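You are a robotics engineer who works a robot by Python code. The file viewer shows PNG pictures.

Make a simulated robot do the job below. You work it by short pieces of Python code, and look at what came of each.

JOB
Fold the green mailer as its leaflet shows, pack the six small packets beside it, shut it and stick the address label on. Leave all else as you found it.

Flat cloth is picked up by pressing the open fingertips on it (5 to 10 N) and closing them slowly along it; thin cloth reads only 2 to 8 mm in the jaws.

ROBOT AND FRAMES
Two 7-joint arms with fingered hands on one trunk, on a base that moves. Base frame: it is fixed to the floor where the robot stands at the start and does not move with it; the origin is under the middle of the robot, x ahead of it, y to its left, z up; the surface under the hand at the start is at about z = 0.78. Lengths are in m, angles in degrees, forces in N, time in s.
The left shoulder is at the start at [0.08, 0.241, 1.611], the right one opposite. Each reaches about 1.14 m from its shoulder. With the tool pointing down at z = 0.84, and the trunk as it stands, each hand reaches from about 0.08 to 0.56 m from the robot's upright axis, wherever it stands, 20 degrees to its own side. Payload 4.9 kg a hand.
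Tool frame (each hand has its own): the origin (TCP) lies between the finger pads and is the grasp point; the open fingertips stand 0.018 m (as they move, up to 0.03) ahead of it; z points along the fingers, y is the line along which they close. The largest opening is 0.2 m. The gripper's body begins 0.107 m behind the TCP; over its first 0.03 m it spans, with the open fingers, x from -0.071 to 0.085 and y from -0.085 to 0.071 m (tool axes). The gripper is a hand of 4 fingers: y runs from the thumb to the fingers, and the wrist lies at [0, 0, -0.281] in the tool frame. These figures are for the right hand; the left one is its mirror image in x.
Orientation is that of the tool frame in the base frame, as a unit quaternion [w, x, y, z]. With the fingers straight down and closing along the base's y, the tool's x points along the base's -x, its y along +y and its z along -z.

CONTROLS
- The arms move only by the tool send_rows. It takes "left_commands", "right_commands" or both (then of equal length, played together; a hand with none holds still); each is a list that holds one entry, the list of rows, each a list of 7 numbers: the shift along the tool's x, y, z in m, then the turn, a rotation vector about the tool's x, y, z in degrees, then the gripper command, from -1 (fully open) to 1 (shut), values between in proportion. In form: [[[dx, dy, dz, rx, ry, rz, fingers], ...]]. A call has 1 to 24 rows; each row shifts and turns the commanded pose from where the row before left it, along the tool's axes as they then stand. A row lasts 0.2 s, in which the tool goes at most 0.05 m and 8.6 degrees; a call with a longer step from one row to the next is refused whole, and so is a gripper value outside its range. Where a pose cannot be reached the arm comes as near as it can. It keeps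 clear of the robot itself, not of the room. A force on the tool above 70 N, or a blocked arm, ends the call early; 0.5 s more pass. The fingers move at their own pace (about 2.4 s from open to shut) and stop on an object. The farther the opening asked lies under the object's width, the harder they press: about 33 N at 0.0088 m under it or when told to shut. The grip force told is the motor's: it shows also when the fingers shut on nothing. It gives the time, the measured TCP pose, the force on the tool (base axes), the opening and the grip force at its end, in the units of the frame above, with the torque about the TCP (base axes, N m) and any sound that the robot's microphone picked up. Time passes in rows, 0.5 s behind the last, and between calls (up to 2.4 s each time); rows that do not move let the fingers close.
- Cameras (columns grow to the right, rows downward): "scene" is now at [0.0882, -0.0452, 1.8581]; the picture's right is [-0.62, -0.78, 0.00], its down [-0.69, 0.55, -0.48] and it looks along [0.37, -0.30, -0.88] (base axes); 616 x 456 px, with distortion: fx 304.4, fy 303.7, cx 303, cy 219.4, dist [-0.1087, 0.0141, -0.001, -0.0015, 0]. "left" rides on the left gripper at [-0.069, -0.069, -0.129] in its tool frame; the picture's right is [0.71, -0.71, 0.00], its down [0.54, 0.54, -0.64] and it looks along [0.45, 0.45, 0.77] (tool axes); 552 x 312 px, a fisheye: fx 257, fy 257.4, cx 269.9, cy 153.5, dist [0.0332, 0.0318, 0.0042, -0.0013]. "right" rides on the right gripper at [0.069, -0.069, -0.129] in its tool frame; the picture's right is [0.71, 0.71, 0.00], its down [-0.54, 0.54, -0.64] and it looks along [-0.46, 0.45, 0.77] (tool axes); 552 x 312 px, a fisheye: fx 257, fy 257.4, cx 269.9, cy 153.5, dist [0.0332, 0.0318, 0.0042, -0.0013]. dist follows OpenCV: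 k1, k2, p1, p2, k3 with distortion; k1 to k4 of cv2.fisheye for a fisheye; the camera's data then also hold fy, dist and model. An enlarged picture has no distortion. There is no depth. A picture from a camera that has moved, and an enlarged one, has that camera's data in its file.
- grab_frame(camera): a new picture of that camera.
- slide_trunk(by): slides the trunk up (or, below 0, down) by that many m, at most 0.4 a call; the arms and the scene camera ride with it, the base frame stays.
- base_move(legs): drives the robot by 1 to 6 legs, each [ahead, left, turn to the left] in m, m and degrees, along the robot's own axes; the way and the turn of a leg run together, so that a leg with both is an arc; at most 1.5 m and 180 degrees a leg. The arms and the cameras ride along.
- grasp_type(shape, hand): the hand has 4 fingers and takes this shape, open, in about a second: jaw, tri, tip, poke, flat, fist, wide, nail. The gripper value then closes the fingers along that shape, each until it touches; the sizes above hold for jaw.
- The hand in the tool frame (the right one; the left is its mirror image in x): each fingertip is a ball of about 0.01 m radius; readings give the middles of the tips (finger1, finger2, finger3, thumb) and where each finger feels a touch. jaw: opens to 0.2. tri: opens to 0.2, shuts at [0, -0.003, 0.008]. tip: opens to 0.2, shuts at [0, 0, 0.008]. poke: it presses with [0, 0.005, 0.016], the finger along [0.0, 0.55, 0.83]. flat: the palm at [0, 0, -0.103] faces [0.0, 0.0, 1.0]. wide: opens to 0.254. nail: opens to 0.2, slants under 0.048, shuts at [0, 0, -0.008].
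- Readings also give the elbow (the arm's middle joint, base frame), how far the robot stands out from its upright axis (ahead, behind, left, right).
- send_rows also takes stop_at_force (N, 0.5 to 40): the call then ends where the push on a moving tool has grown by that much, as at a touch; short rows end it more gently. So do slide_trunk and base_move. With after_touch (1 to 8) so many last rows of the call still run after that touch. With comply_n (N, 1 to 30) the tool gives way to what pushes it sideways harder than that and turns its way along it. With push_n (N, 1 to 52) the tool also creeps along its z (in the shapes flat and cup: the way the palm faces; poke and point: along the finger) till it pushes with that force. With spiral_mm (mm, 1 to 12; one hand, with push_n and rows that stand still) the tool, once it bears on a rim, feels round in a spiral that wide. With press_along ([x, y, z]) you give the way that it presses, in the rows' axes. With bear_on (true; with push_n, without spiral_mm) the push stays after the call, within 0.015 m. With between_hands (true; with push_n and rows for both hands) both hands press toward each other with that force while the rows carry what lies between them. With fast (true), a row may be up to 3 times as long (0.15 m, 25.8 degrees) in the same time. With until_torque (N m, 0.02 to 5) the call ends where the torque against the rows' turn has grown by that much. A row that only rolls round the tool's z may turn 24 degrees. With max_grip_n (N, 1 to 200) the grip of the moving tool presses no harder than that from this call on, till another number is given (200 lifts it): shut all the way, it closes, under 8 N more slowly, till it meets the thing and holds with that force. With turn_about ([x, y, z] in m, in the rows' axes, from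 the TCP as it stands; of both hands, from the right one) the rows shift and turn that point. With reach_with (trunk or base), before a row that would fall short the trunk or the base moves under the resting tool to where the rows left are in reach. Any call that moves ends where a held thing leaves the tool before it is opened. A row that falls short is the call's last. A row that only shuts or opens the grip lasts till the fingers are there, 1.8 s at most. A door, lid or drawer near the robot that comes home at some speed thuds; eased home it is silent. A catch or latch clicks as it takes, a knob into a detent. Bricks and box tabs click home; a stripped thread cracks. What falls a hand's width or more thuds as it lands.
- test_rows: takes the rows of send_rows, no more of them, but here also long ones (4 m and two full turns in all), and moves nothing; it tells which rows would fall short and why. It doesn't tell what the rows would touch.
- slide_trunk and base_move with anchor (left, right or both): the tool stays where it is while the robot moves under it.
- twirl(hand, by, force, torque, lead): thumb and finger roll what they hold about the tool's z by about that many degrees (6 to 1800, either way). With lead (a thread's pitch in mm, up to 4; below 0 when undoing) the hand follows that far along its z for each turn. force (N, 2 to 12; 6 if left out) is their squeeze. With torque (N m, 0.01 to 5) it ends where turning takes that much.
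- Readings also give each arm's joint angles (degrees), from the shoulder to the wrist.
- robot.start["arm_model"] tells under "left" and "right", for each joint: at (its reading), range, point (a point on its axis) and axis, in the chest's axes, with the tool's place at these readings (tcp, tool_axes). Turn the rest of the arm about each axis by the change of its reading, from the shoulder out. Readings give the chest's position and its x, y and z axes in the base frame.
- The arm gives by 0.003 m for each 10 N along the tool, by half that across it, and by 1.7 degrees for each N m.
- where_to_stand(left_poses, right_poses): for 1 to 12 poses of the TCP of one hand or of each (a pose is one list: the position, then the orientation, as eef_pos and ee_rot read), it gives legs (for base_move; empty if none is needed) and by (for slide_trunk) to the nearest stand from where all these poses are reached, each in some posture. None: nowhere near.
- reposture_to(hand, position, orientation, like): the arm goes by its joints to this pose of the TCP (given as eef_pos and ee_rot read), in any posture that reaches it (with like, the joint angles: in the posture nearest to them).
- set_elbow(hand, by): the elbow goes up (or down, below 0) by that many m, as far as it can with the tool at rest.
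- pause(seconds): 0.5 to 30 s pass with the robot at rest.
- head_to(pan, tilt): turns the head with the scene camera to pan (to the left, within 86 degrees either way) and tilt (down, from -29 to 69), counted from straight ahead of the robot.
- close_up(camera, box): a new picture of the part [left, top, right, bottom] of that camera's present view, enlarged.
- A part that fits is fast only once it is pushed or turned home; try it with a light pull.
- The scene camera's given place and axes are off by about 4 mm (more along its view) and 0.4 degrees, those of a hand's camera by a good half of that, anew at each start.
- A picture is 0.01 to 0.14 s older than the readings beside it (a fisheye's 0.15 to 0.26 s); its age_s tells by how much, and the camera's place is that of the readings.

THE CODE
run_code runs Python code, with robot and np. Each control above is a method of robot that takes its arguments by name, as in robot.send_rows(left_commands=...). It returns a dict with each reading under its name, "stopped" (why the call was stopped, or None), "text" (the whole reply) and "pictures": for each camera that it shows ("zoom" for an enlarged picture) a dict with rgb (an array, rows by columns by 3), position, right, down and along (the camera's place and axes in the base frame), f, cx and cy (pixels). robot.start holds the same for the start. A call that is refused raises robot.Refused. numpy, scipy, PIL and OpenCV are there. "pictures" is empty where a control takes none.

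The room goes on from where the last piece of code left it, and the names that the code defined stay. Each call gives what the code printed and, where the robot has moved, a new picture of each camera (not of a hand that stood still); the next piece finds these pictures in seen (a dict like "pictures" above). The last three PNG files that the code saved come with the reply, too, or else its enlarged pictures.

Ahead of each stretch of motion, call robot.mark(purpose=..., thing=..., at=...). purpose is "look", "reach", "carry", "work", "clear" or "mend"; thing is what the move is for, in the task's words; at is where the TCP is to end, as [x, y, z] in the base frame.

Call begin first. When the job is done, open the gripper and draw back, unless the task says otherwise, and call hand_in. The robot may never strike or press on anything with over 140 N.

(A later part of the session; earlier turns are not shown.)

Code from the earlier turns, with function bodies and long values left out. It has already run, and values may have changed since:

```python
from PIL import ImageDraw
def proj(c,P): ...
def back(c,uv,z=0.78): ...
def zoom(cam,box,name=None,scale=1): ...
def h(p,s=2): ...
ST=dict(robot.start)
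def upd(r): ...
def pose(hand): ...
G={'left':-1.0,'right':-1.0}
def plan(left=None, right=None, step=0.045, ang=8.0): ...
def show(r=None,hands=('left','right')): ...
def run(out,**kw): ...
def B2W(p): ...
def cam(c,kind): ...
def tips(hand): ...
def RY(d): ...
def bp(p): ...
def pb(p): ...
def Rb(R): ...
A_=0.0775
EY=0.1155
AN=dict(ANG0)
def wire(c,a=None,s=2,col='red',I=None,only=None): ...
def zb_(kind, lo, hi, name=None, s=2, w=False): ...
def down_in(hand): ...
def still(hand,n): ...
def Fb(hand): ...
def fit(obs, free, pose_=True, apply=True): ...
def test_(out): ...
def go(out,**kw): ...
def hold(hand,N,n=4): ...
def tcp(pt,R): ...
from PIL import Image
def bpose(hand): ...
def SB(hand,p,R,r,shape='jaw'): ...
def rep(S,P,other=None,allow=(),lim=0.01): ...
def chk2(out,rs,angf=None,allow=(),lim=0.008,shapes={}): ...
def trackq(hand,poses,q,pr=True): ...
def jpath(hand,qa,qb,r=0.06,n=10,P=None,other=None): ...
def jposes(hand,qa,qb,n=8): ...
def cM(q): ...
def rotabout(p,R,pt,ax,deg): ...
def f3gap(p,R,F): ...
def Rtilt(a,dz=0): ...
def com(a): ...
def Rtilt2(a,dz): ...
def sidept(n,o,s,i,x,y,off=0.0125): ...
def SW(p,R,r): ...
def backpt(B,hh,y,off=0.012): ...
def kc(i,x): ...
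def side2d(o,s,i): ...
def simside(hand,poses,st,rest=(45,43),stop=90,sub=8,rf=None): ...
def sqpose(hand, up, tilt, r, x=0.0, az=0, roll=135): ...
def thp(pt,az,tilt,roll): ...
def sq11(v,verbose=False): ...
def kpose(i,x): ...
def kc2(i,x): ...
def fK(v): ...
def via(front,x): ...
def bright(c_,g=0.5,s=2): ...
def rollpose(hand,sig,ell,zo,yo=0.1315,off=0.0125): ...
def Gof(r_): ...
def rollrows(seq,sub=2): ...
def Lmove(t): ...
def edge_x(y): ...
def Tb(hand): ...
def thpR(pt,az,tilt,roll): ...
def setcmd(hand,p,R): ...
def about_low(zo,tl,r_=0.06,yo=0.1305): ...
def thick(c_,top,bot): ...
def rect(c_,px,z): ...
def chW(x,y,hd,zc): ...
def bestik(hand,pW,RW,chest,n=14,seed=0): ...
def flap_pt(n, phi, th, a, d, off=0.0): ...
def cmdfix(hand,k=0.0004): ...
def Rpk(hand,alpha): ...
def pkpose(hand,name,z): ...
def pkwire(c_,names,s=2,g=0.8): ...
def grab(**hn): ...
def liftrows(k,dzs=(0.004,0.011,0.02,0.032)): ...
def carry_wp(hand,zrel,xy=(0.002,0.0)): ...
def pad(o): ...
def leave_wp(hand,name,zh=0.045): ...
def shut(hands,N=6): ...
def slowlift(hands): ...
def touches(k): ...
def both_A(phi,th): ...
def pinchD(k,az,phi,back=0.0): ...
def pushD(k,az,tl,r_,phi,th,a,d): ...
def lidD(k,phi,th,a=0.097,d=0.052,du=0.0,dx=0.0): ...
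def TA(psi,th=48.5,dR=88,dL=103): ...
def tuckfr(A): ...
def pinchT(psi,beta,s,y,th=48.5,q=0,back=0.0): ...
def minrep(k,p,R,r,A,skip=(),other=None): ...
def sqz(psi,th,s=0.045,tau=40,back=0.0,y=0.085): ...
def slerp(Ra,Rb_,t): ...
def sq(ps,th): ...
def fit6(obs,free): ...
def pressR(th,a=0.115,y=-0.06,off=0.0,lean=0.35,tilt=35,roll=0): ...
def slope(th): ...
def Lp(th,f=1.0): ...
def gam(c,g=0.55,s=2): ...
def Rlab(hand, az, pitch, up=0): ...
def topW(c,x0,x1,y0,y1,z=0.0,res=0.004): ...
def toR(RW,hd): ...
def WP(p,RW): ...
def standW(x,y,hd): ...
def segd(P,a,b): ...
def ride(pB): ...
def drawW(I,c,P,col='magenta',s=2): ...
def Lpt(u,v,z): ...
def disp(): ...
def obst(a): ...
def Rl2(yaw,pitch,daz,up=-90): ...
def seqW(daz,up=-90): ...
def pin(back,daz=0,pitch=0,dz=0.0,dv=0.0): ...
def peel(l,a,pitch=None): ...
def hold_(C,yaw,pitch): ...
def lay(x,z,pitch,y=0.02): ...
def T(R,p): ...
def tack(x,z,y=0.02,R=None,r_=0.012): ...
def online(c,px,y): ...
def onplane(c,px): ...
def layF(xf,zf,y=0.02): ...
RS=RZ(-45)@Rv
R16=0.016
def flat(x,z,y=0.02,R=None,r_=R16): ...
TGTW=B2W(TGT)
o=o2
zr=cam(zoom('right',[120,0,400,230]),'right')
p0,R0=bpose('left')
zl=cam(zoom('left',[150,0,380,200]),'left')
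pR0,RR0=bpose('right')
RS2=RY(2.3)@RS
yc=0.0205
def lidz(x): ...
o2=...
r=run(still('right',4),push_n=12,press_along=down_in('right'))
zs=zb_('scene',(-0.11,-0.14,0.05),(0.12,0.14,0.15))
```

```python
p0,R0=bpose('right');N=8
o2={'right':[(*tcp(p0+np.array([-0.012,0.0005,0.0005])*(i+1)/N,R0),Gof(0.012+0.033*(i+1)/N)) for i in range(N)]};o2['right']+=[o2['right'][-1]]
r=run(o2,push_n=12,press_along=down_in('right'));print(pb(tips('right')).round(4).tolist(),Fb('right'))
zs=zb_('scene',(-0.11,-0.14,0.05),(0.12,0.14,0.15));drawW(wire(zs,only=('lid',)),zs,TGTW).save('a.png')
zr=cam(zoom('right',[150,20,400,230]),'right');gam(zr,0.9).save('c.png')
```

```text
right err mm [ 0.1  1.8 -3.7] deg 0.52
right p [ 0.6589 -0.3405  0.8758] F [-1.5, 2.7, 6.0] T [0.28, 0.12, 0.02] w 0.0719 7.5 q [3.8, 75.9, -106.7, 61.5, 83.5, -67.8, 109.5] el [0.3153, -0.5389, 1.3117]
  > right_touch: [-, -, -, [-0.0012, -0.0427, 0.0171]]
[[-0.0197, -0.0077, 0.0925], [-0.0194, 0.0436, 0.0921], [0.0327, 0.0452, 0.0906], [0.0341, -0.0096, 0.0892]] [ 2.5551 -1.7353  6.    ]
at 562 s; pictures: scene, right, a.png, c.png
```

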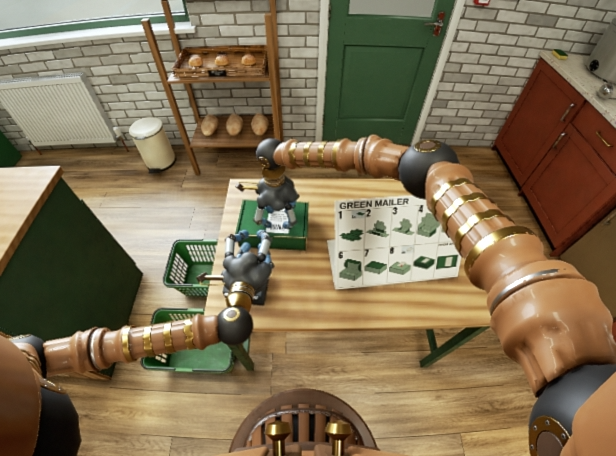

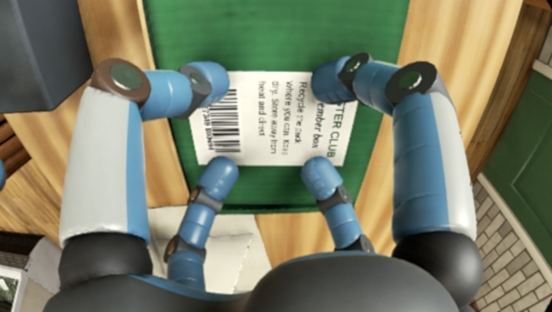

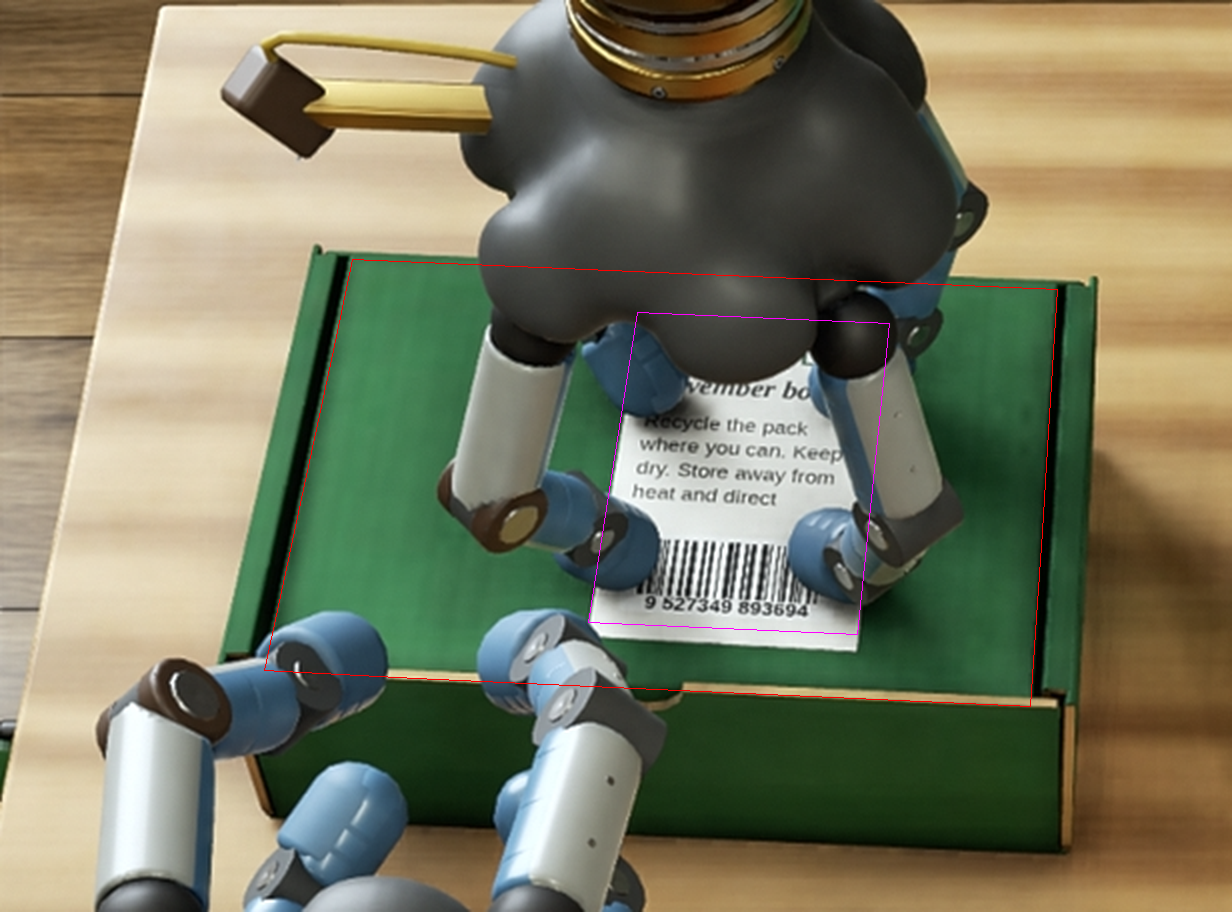

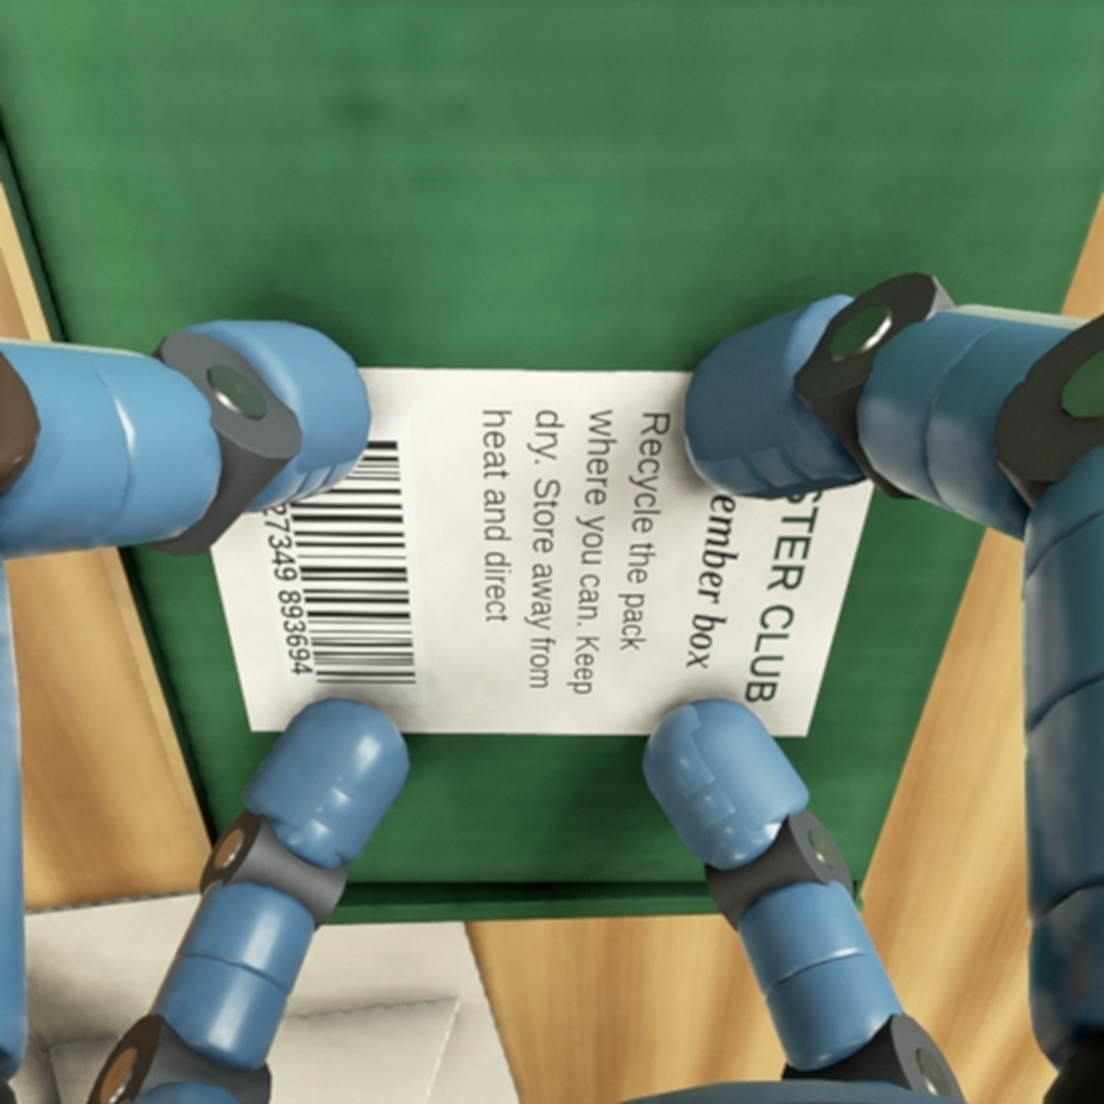

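```python
r=run(still('right',6),push_n=18,press_along=down_in('right'));print(pb(tips('right')).round(4).tolist(),Fb('right'),Tb('right'),ST.get('right_touch'))
```

```text
right err mm [ 1.3 -0.5  4.1] deg 0.26
right p [ 0.6602 -0.341   0.8799] F [-0.2, -1.0, 20.6] T [0.1, -0.04, -0.04] w 0.0695 0.0 q [3.7, 76.0, -106.4, 61.2, 83.3, -68.0, 109.4] el [0.3132, -0.5371, 1.3138]
  > right_touch: [[0.0448, 0.0005, 0.0199], [0.0001, 0.044, 0.0205], [-0.0442, -0.0011, 0.0197], [-0.002, -0.0489, 0.0204]]
[[-0.027, -0.0148, 0.0917], [-0.0266, 0.0505, 0.093], [0.0375, 0.0511, 0.0906], [0.0371, -0.0141, 0.0901]] [-0.2717  0.9829 20.6   ] [-0.1073 -0.0093 -0.04  ] [[0.0448, 0.0005, 0.0199], [0.0001, 0.044, 0.0205], [-0.0442, -0.0011, 0.0197], [-0.002, -0.0489, 0.0204]]
at 563 s; pictures: scene, right
```

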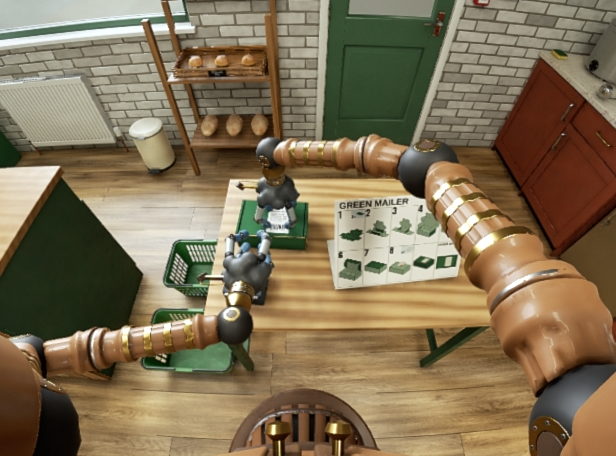

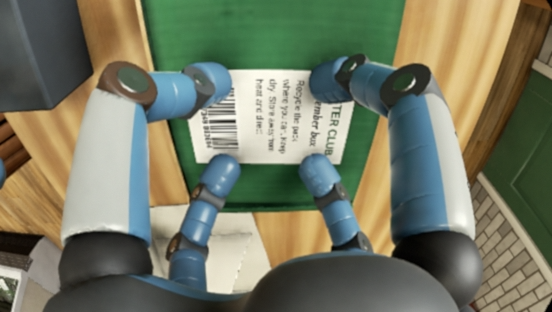

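```python
pR0,RR0=bpose('right');g=Gof(0.034)
o2=plan(right=[(*tcp(pR0+[-0.003,0,0.012],RR0),G['right'],0.012),(*tcp(*flat(-0.014,0.094,yc+0.001,RS2,0.034)),g,0.007),(*tcp(*flat(-0.019,0.0845,yc+0.001,RS2,0.034)),g,0.006)])
r=go(o2);print(pb(tips('right')).round(4).tolist())
r=run(still('right',6),push_n=17,press_along=down_in('right'));print(pb(tips('right')).round(4).tolist(),Fb('right'),Tb('right'))
```

```text
right err mm [ 0.1 -0.4 -3.6] deg 0.43
right p [ 0.6801 -0.355   0.8799] F [-2.9, 1.1, 9.0] T [0.18, 0.12, 0.08] w 0.0472 0.1 q [2.5, 75.2, -104.7, 56.2, 83.6, -68.4, 105.3] el [0.3159, -0.529, 1.3083]
  > right_touch: [[0.0295, 0.0016, 0.0192], [-0.0033, 0.0287, 0.0175], [-0.0292, 0.0034, 0.0176], [-0.0018, -0.0328, 0.0186]]
[[-0.0415, 0.0003, 0.0937], [-0.0409, 0.0437, 0.0937], [0.0025, 0.0436, 0.0922], [0.004, -0.0014, 0.0922]]
right err mm [-2.2 -2.3  0.6] deg 0.28
right p [ 0.6779 -0.3573  0.8805] F [-3.0, 0.8, 18.1] T [0.18, 0.28, 0.02] w 0.0466 0.1 q [2.3, 75.2, -104.5, 55.8, 83.5, -68.6, 105.0] el [0.3183, -0.5245, 1.3078]
  > right_touch: [[0.0321, 0.0004, 0.0202], [-0.0017, 0.0333, 0.0203], [-0.0319, -0.001, 0.0202], [-0.003, -0.0353, 0.0204]]
[[-0.0436, 0.0012, 0.0935], [-0.0432, 0.0497, 0.0931], [0.0047, 0.0482, 0.0922], [0.0049, 0.0014, 0.0922]] [ 3.0389  0.6366 18.1   ] [-0.0346 -0.3311  0.02  ]
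at 567 s; pictures: scene, right
```

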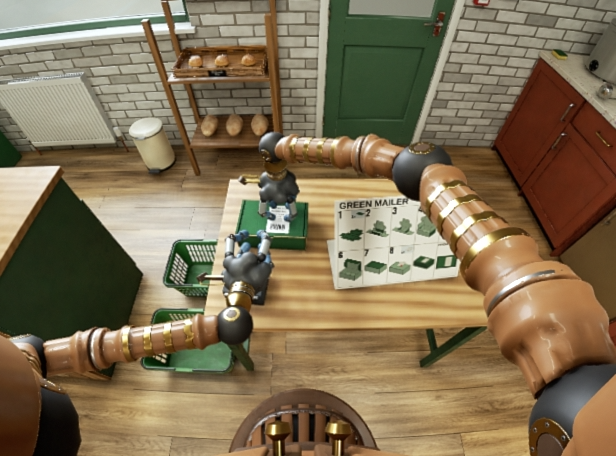

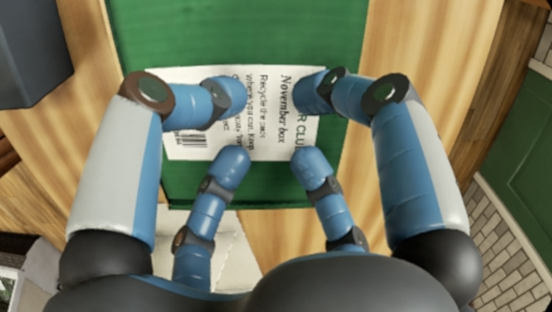

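```python
setcmd('left',*o['left'][-1][:2])
pR0,RR0=bpose('right');pL0,RL0=bpose('left');RLe=RY(-12)@RL0
o2=plan(right=[(*tcp(pR0+[0,0,0.03],RR0),G['right'],0.015),(*tcp([0.005,0.02,0.22],RS),-1,0.03),(*tcp([0.07,0.04,0.35],RS),-1,0.035)],
        left=[(*tcp(pL0+[0.002,-0.015,0.01],RL0),0.6,0.015),(*tcp(pL0+[0.012,-0.09,0.06],slerp(RL0,RLe,0.5)),-1,0.03),(*tcp(pL0+[0.02,-0.16,0.11],RLe),-1,0.035)])
n=len(o2['left']);print(n)
chk2(o2,{'left':lambda i:min(0.11,0.03+0.0083*max(0,i-1)),'right':lambda i:min(0.11,0.034+0.0083*max(0,i-1))},lim=0.035)
print(rep(SB('right',pb(o2['right'][-1][0]),Rb(o2['right'][-1][1]),0.11),obst(AN),SB('left',pb(o2['left'][-1][0]),Rb(o2['left'][-1][1]),0.11),lim=0.12))
print(test_(o2)['text'].split('\n')[0])
```

```text
11
0 [('left', {}), ('right', {'B': (30, 'f2'), 'lid': (16, 'f3')})]
1 [('left', {}), ('right', {'lid': (31, 'f3')})]
{'leaf0': (110, 'f2'), 'other': (53, 'th')}
every row is in reach
at 567 s; pictures: scene
```

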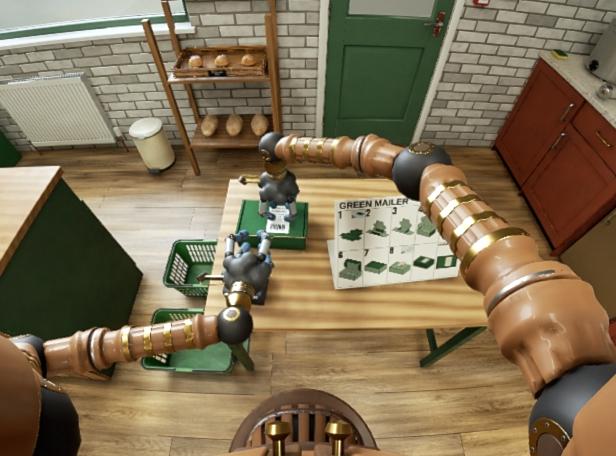

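```python
robot.mark(purpose='clear',thing='green mailer',at=list(map(float,o2['right'][-1][0])))
r=go(o2);o=o2
zs=zb_('scene',(-0.11,-0.14,0.0),(0.12,0.14,0.12));gam(zs,1.0).save('a.png')
cs=cam(robot.grab_frame(camera='scene')['pictures']['scene'],'scene');gam(cs,1.0).save('b.png')
cr=cam(robot.grab_frame(camera='right')['pictures']['right'],'right');q=proj(cr,[bp([x,y,0.08]) for x in(-0.09,0.09) for y in(-0.13,0.13)]);print(q)
zr=cam(zoom('right',[int(max(0,q[:,0].min())),int(max(0,q[:,1].min())),int(q[:,0].max()),int(q[:,1].max())]),'right');gam(zr,0.9).save('c.png')
```

```text
left err mm [-0.7  0.5 -1.1] deg 0.41
right err mm [-3.1  4.3 -6. ] deg 0.62
left p [ 0.5863 -0.0707  1.0727] F [-0.5, 0.0, 0.4] T [-0.02, 0.0, -0.02] w 0.1996 0.1 q [85.1, 78.1, -129.3, 145.4, -11.8, -65.5, -47.5] el [0.3445, 0.4311, 1.3138]
right p [ 0.5894 -0.3269  1.124 ] F [-0.5, 0.5, 0.4] T [-0.03, 0.0, -0.05] w 0.1986 0.1 q [14.5, 92.8, -96.3, 89.4, 92.2, -83.7, 122.9] el [0.2906, -0.6155, 1.45]
[[389.6927 -72.3012]
 [363.3234  91.5287]
 [256.1384 -83.7527]
 [259.1461  89.4866]]
at 570 s; pictures: scene, right, left, a.png, b.png, c.png
```

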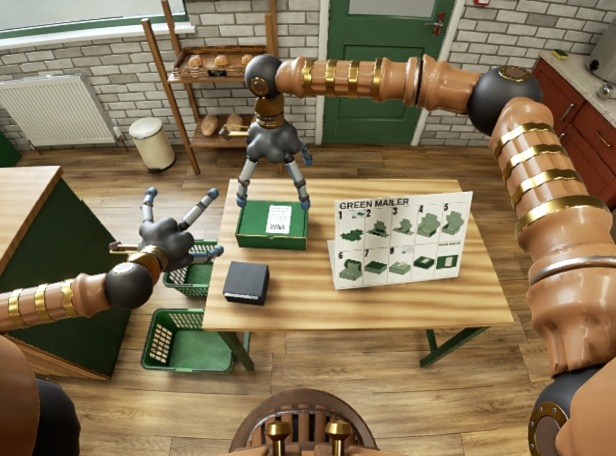

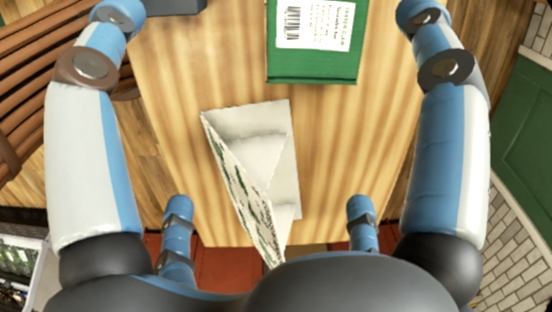

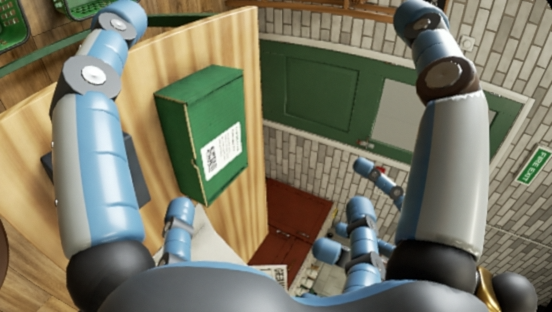

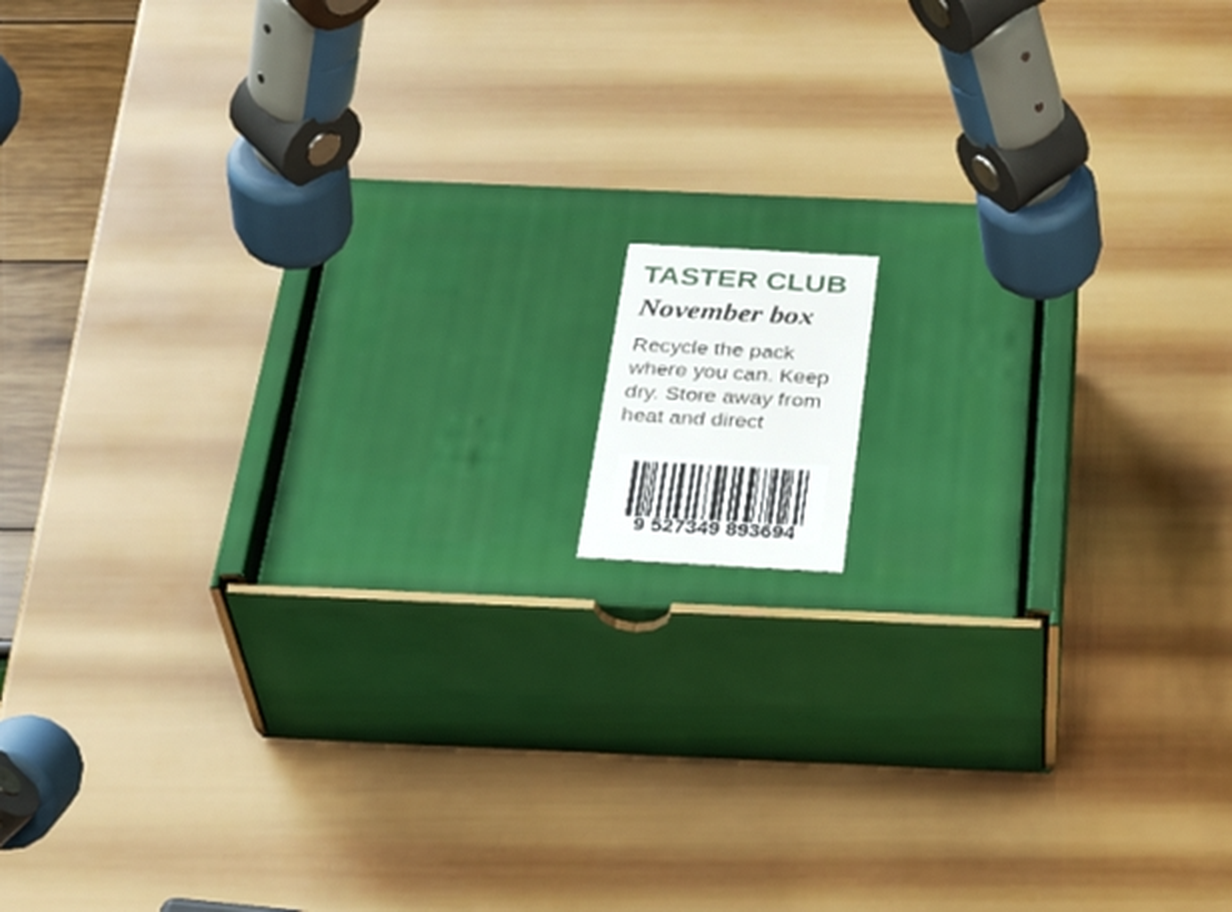

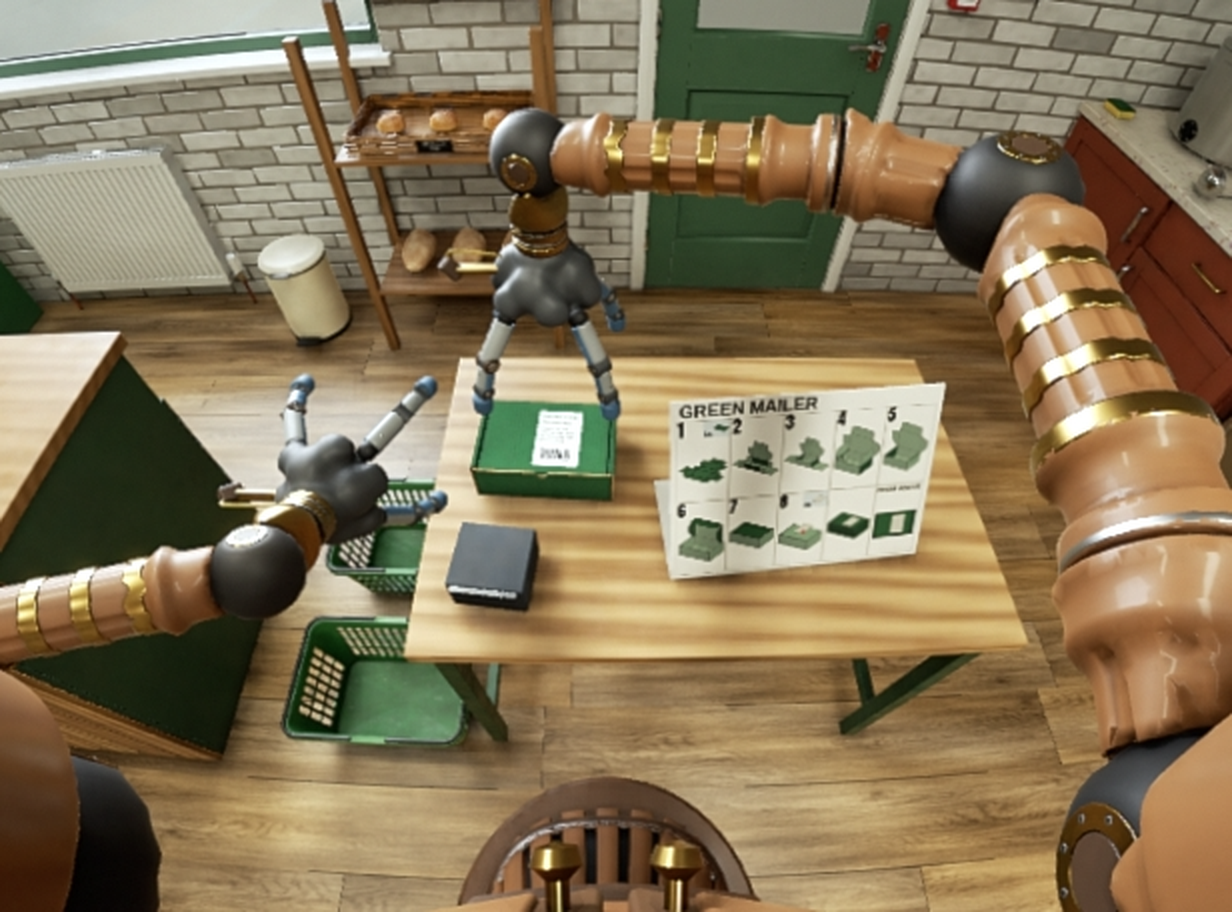

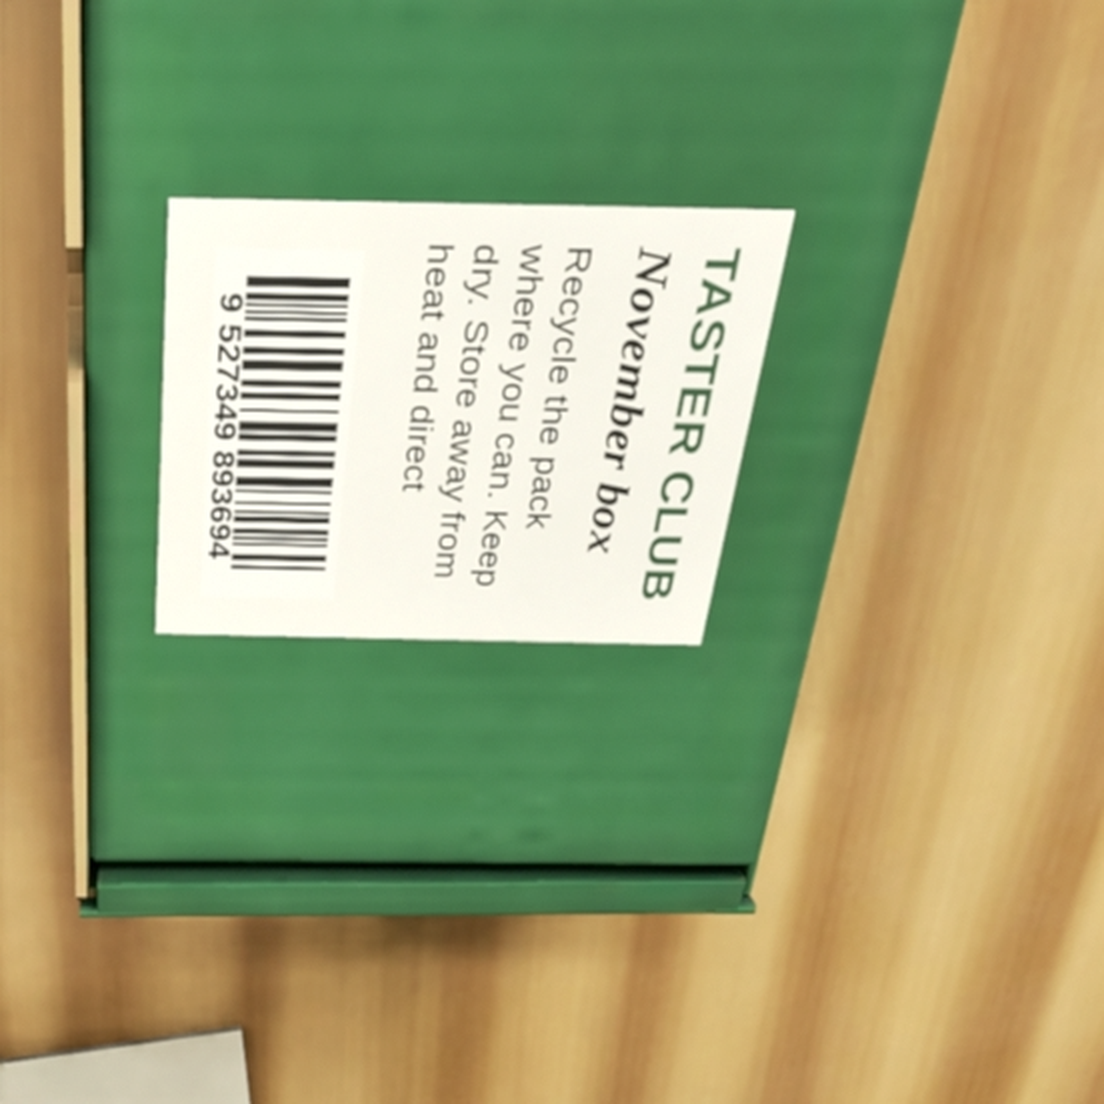

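```python
r=upd(robot.pause(seconds=4))
obs=[(zs,h((229,585)),'F',(0.155,-EY,0.0)),(zs,h((1040,622)),'F',(0.155,EY,0.0)),(zs,h((267,736)),'F',(A_,-EY,0.0)),(zs,h((1043,768)),'F',(A_,EY,0.0)),(zs,h((212,586)),'oR',(A_,-0.198,0.0)),(zs,h((1062,625)),'oL',(A_,0.198,0.0))]
fit(obs,['F'])
P=np.array([pb(back(zs,h(p),0.78+z_)[0]) for p,z_ in(((629,243),0.082),((879,257),0.082),((842,572),0.0785),((576,557),0.0785))]);print(P.round(4),'centre',P.mean(0).round(4),'turn',np.degrees(np.arctan2(*((P[2]+P[3]-P[0]-P[1])[[1,0]]))).round(1))
z3=zb_('scene',(-0.11,-0.14,0.0),(0.36,0.62,0.12));I=gam(z3,1.0)
drawW(I,z3,[(0.416,-0.324,0.072),(0.397,-0.441,0.072),(0.292,-0.424,0.072),(0.310,-0.307,0.072)]);drawW(I,z3,[(0.186,0.307,0.278),(0.204,-0.098,0.278)]).save('a.png')
zl=zb_('left',(-0.09,-0.13,0.0),(0.09,0.13,0.09));gam(zl,0.8).save('b.png')
```

```text
pose [ 0.1252 -0.2906 -5.7072] {'F': 91.7} res mm [0.3 0.9 1.5 1.6 0.8 1.5]
[[-0.0527 -0.0164  0.082 ]
 [-0.0512  0.0598  0.082 ]
 [ 0.0625  0.0577  0.0785]
 [ 0.0613 -0.0185  0.0785]] centre [0.005  0.0206 0.0802] turn -1.1
at 574 s; pictures: scene, a.png, b.png
```

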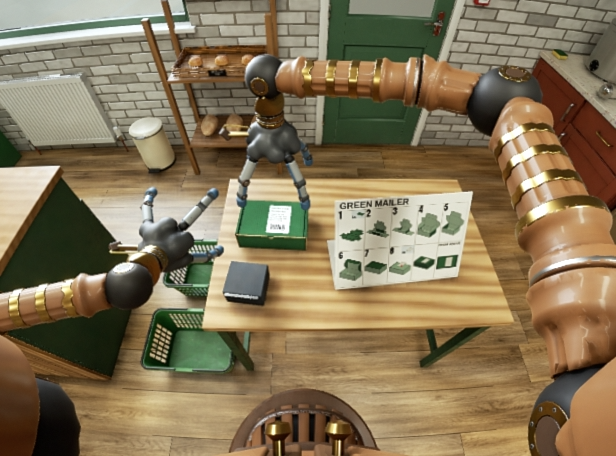

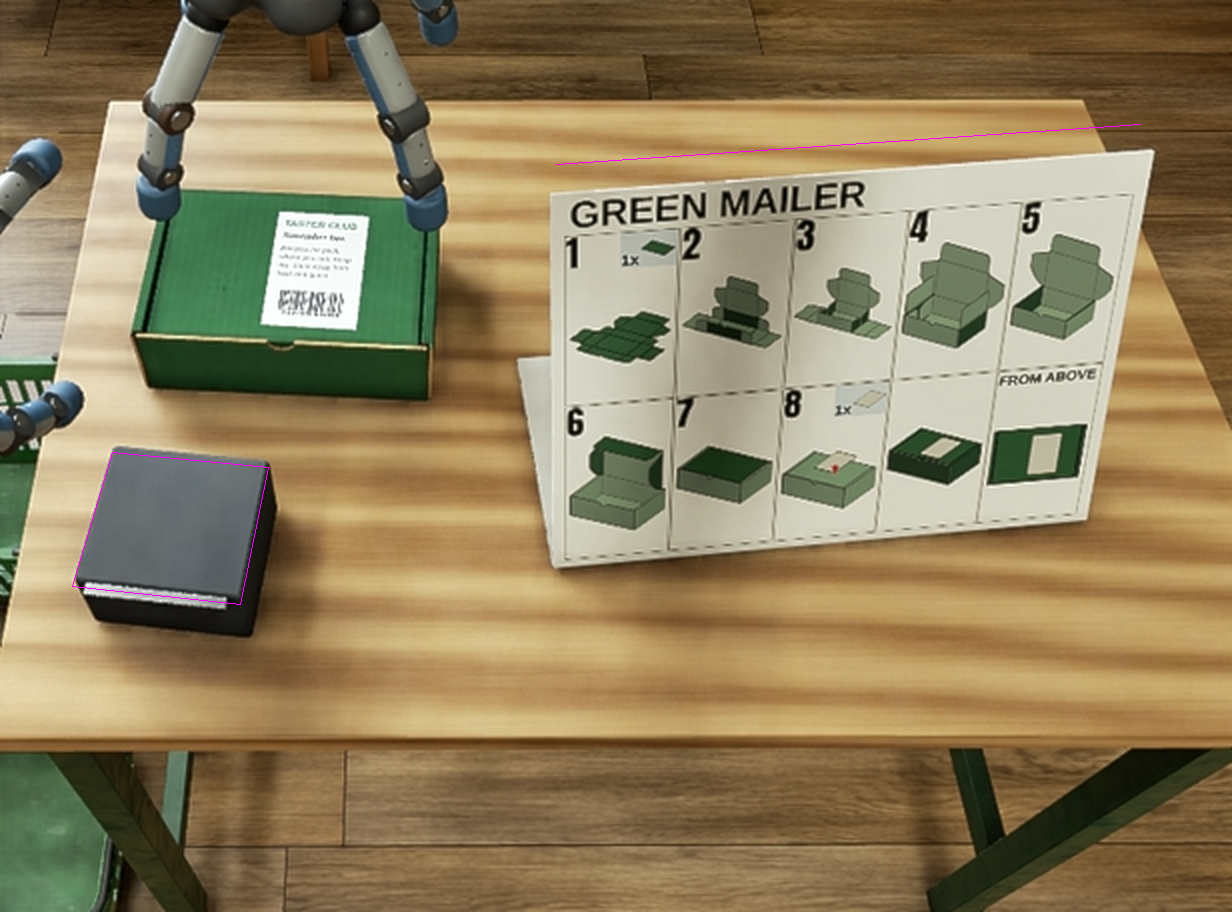

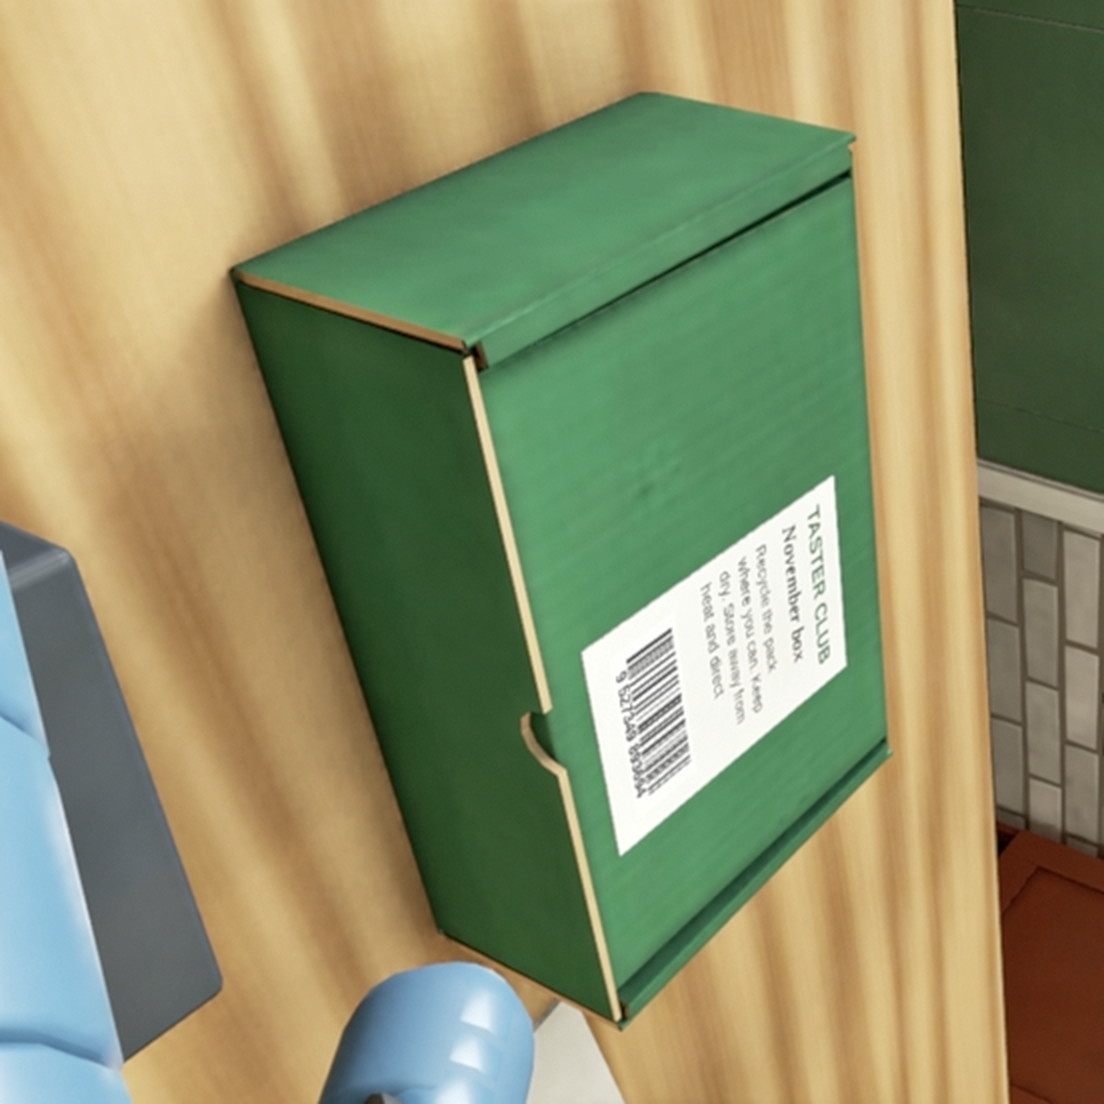

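```python
foot=back(z3,[h(p) for p in((518,358),(556,568),(1087,520))],0.783);print(B2W(foot).round(3))
c0=cam(robot.start['pictures']['scene'],'scene');s=3
I=Image.fromarray(c0['rgb']).resize((616*s,456*s),Image.LANCZOS);D=ImageDraw.Draw(I)
for x,y in (proj(c0,foot)+0.5)*s-0.5: D.ellipse([x-6,y-6,x+6,y+6],outline='magenta',width=2)
for px in ((551,193),(1154,150)):
    q=(proj(c0,np.array([back(z3,h(px),0.78+z_)[0] for z_ in np.linspace(0.24,0.30,5)]))+0.5)*s-0.5;D.line([tuple(x) for x in q],fill='cyan',width=2)
I.crop((400,250,1600,1150)).save('a.png')
```

```text
[[ 0.177 -0.104  0.003]
 [ 0.369 -0.093  0.003]
 [ 0.349  0.326  0.003]]
at 574 s; pictures: a.png
```

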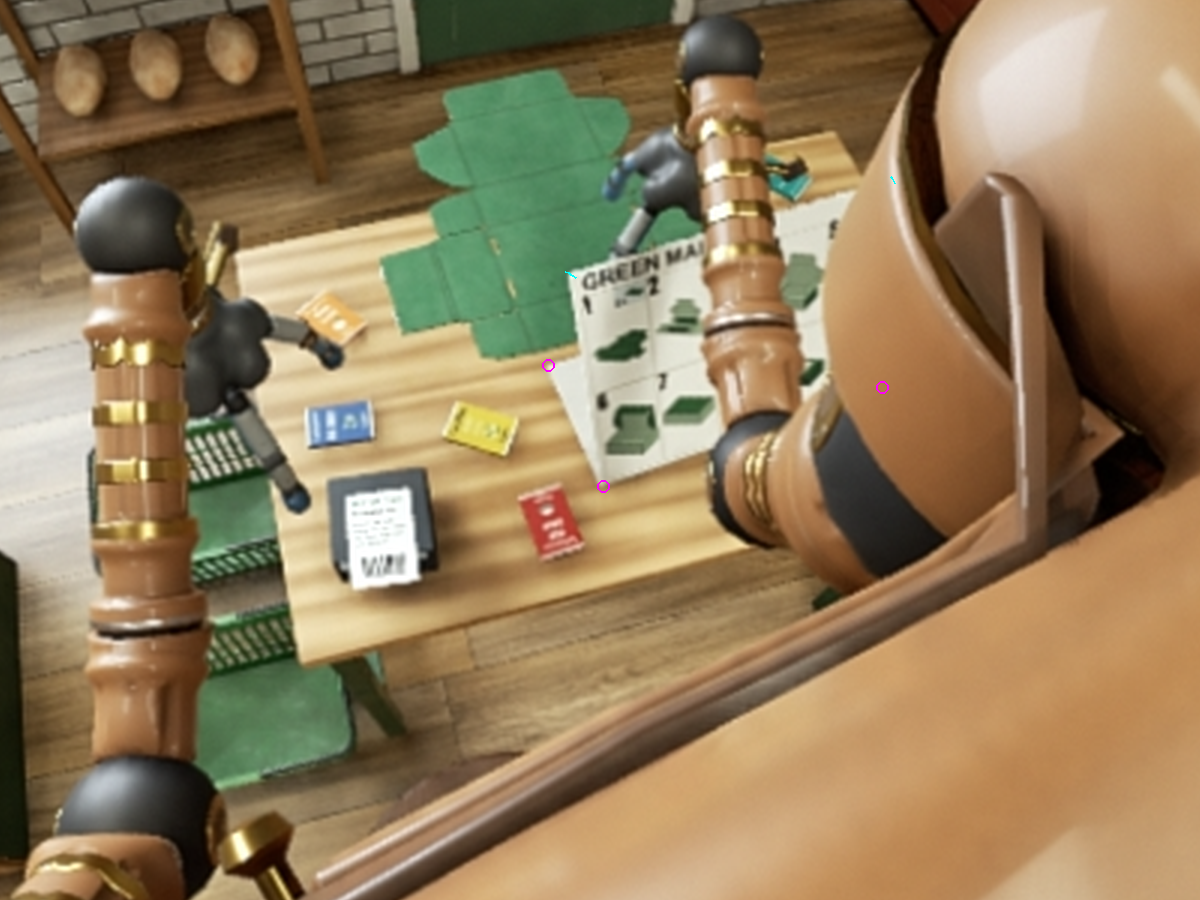

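Request:
hand_in()

```text
Handed in.
```

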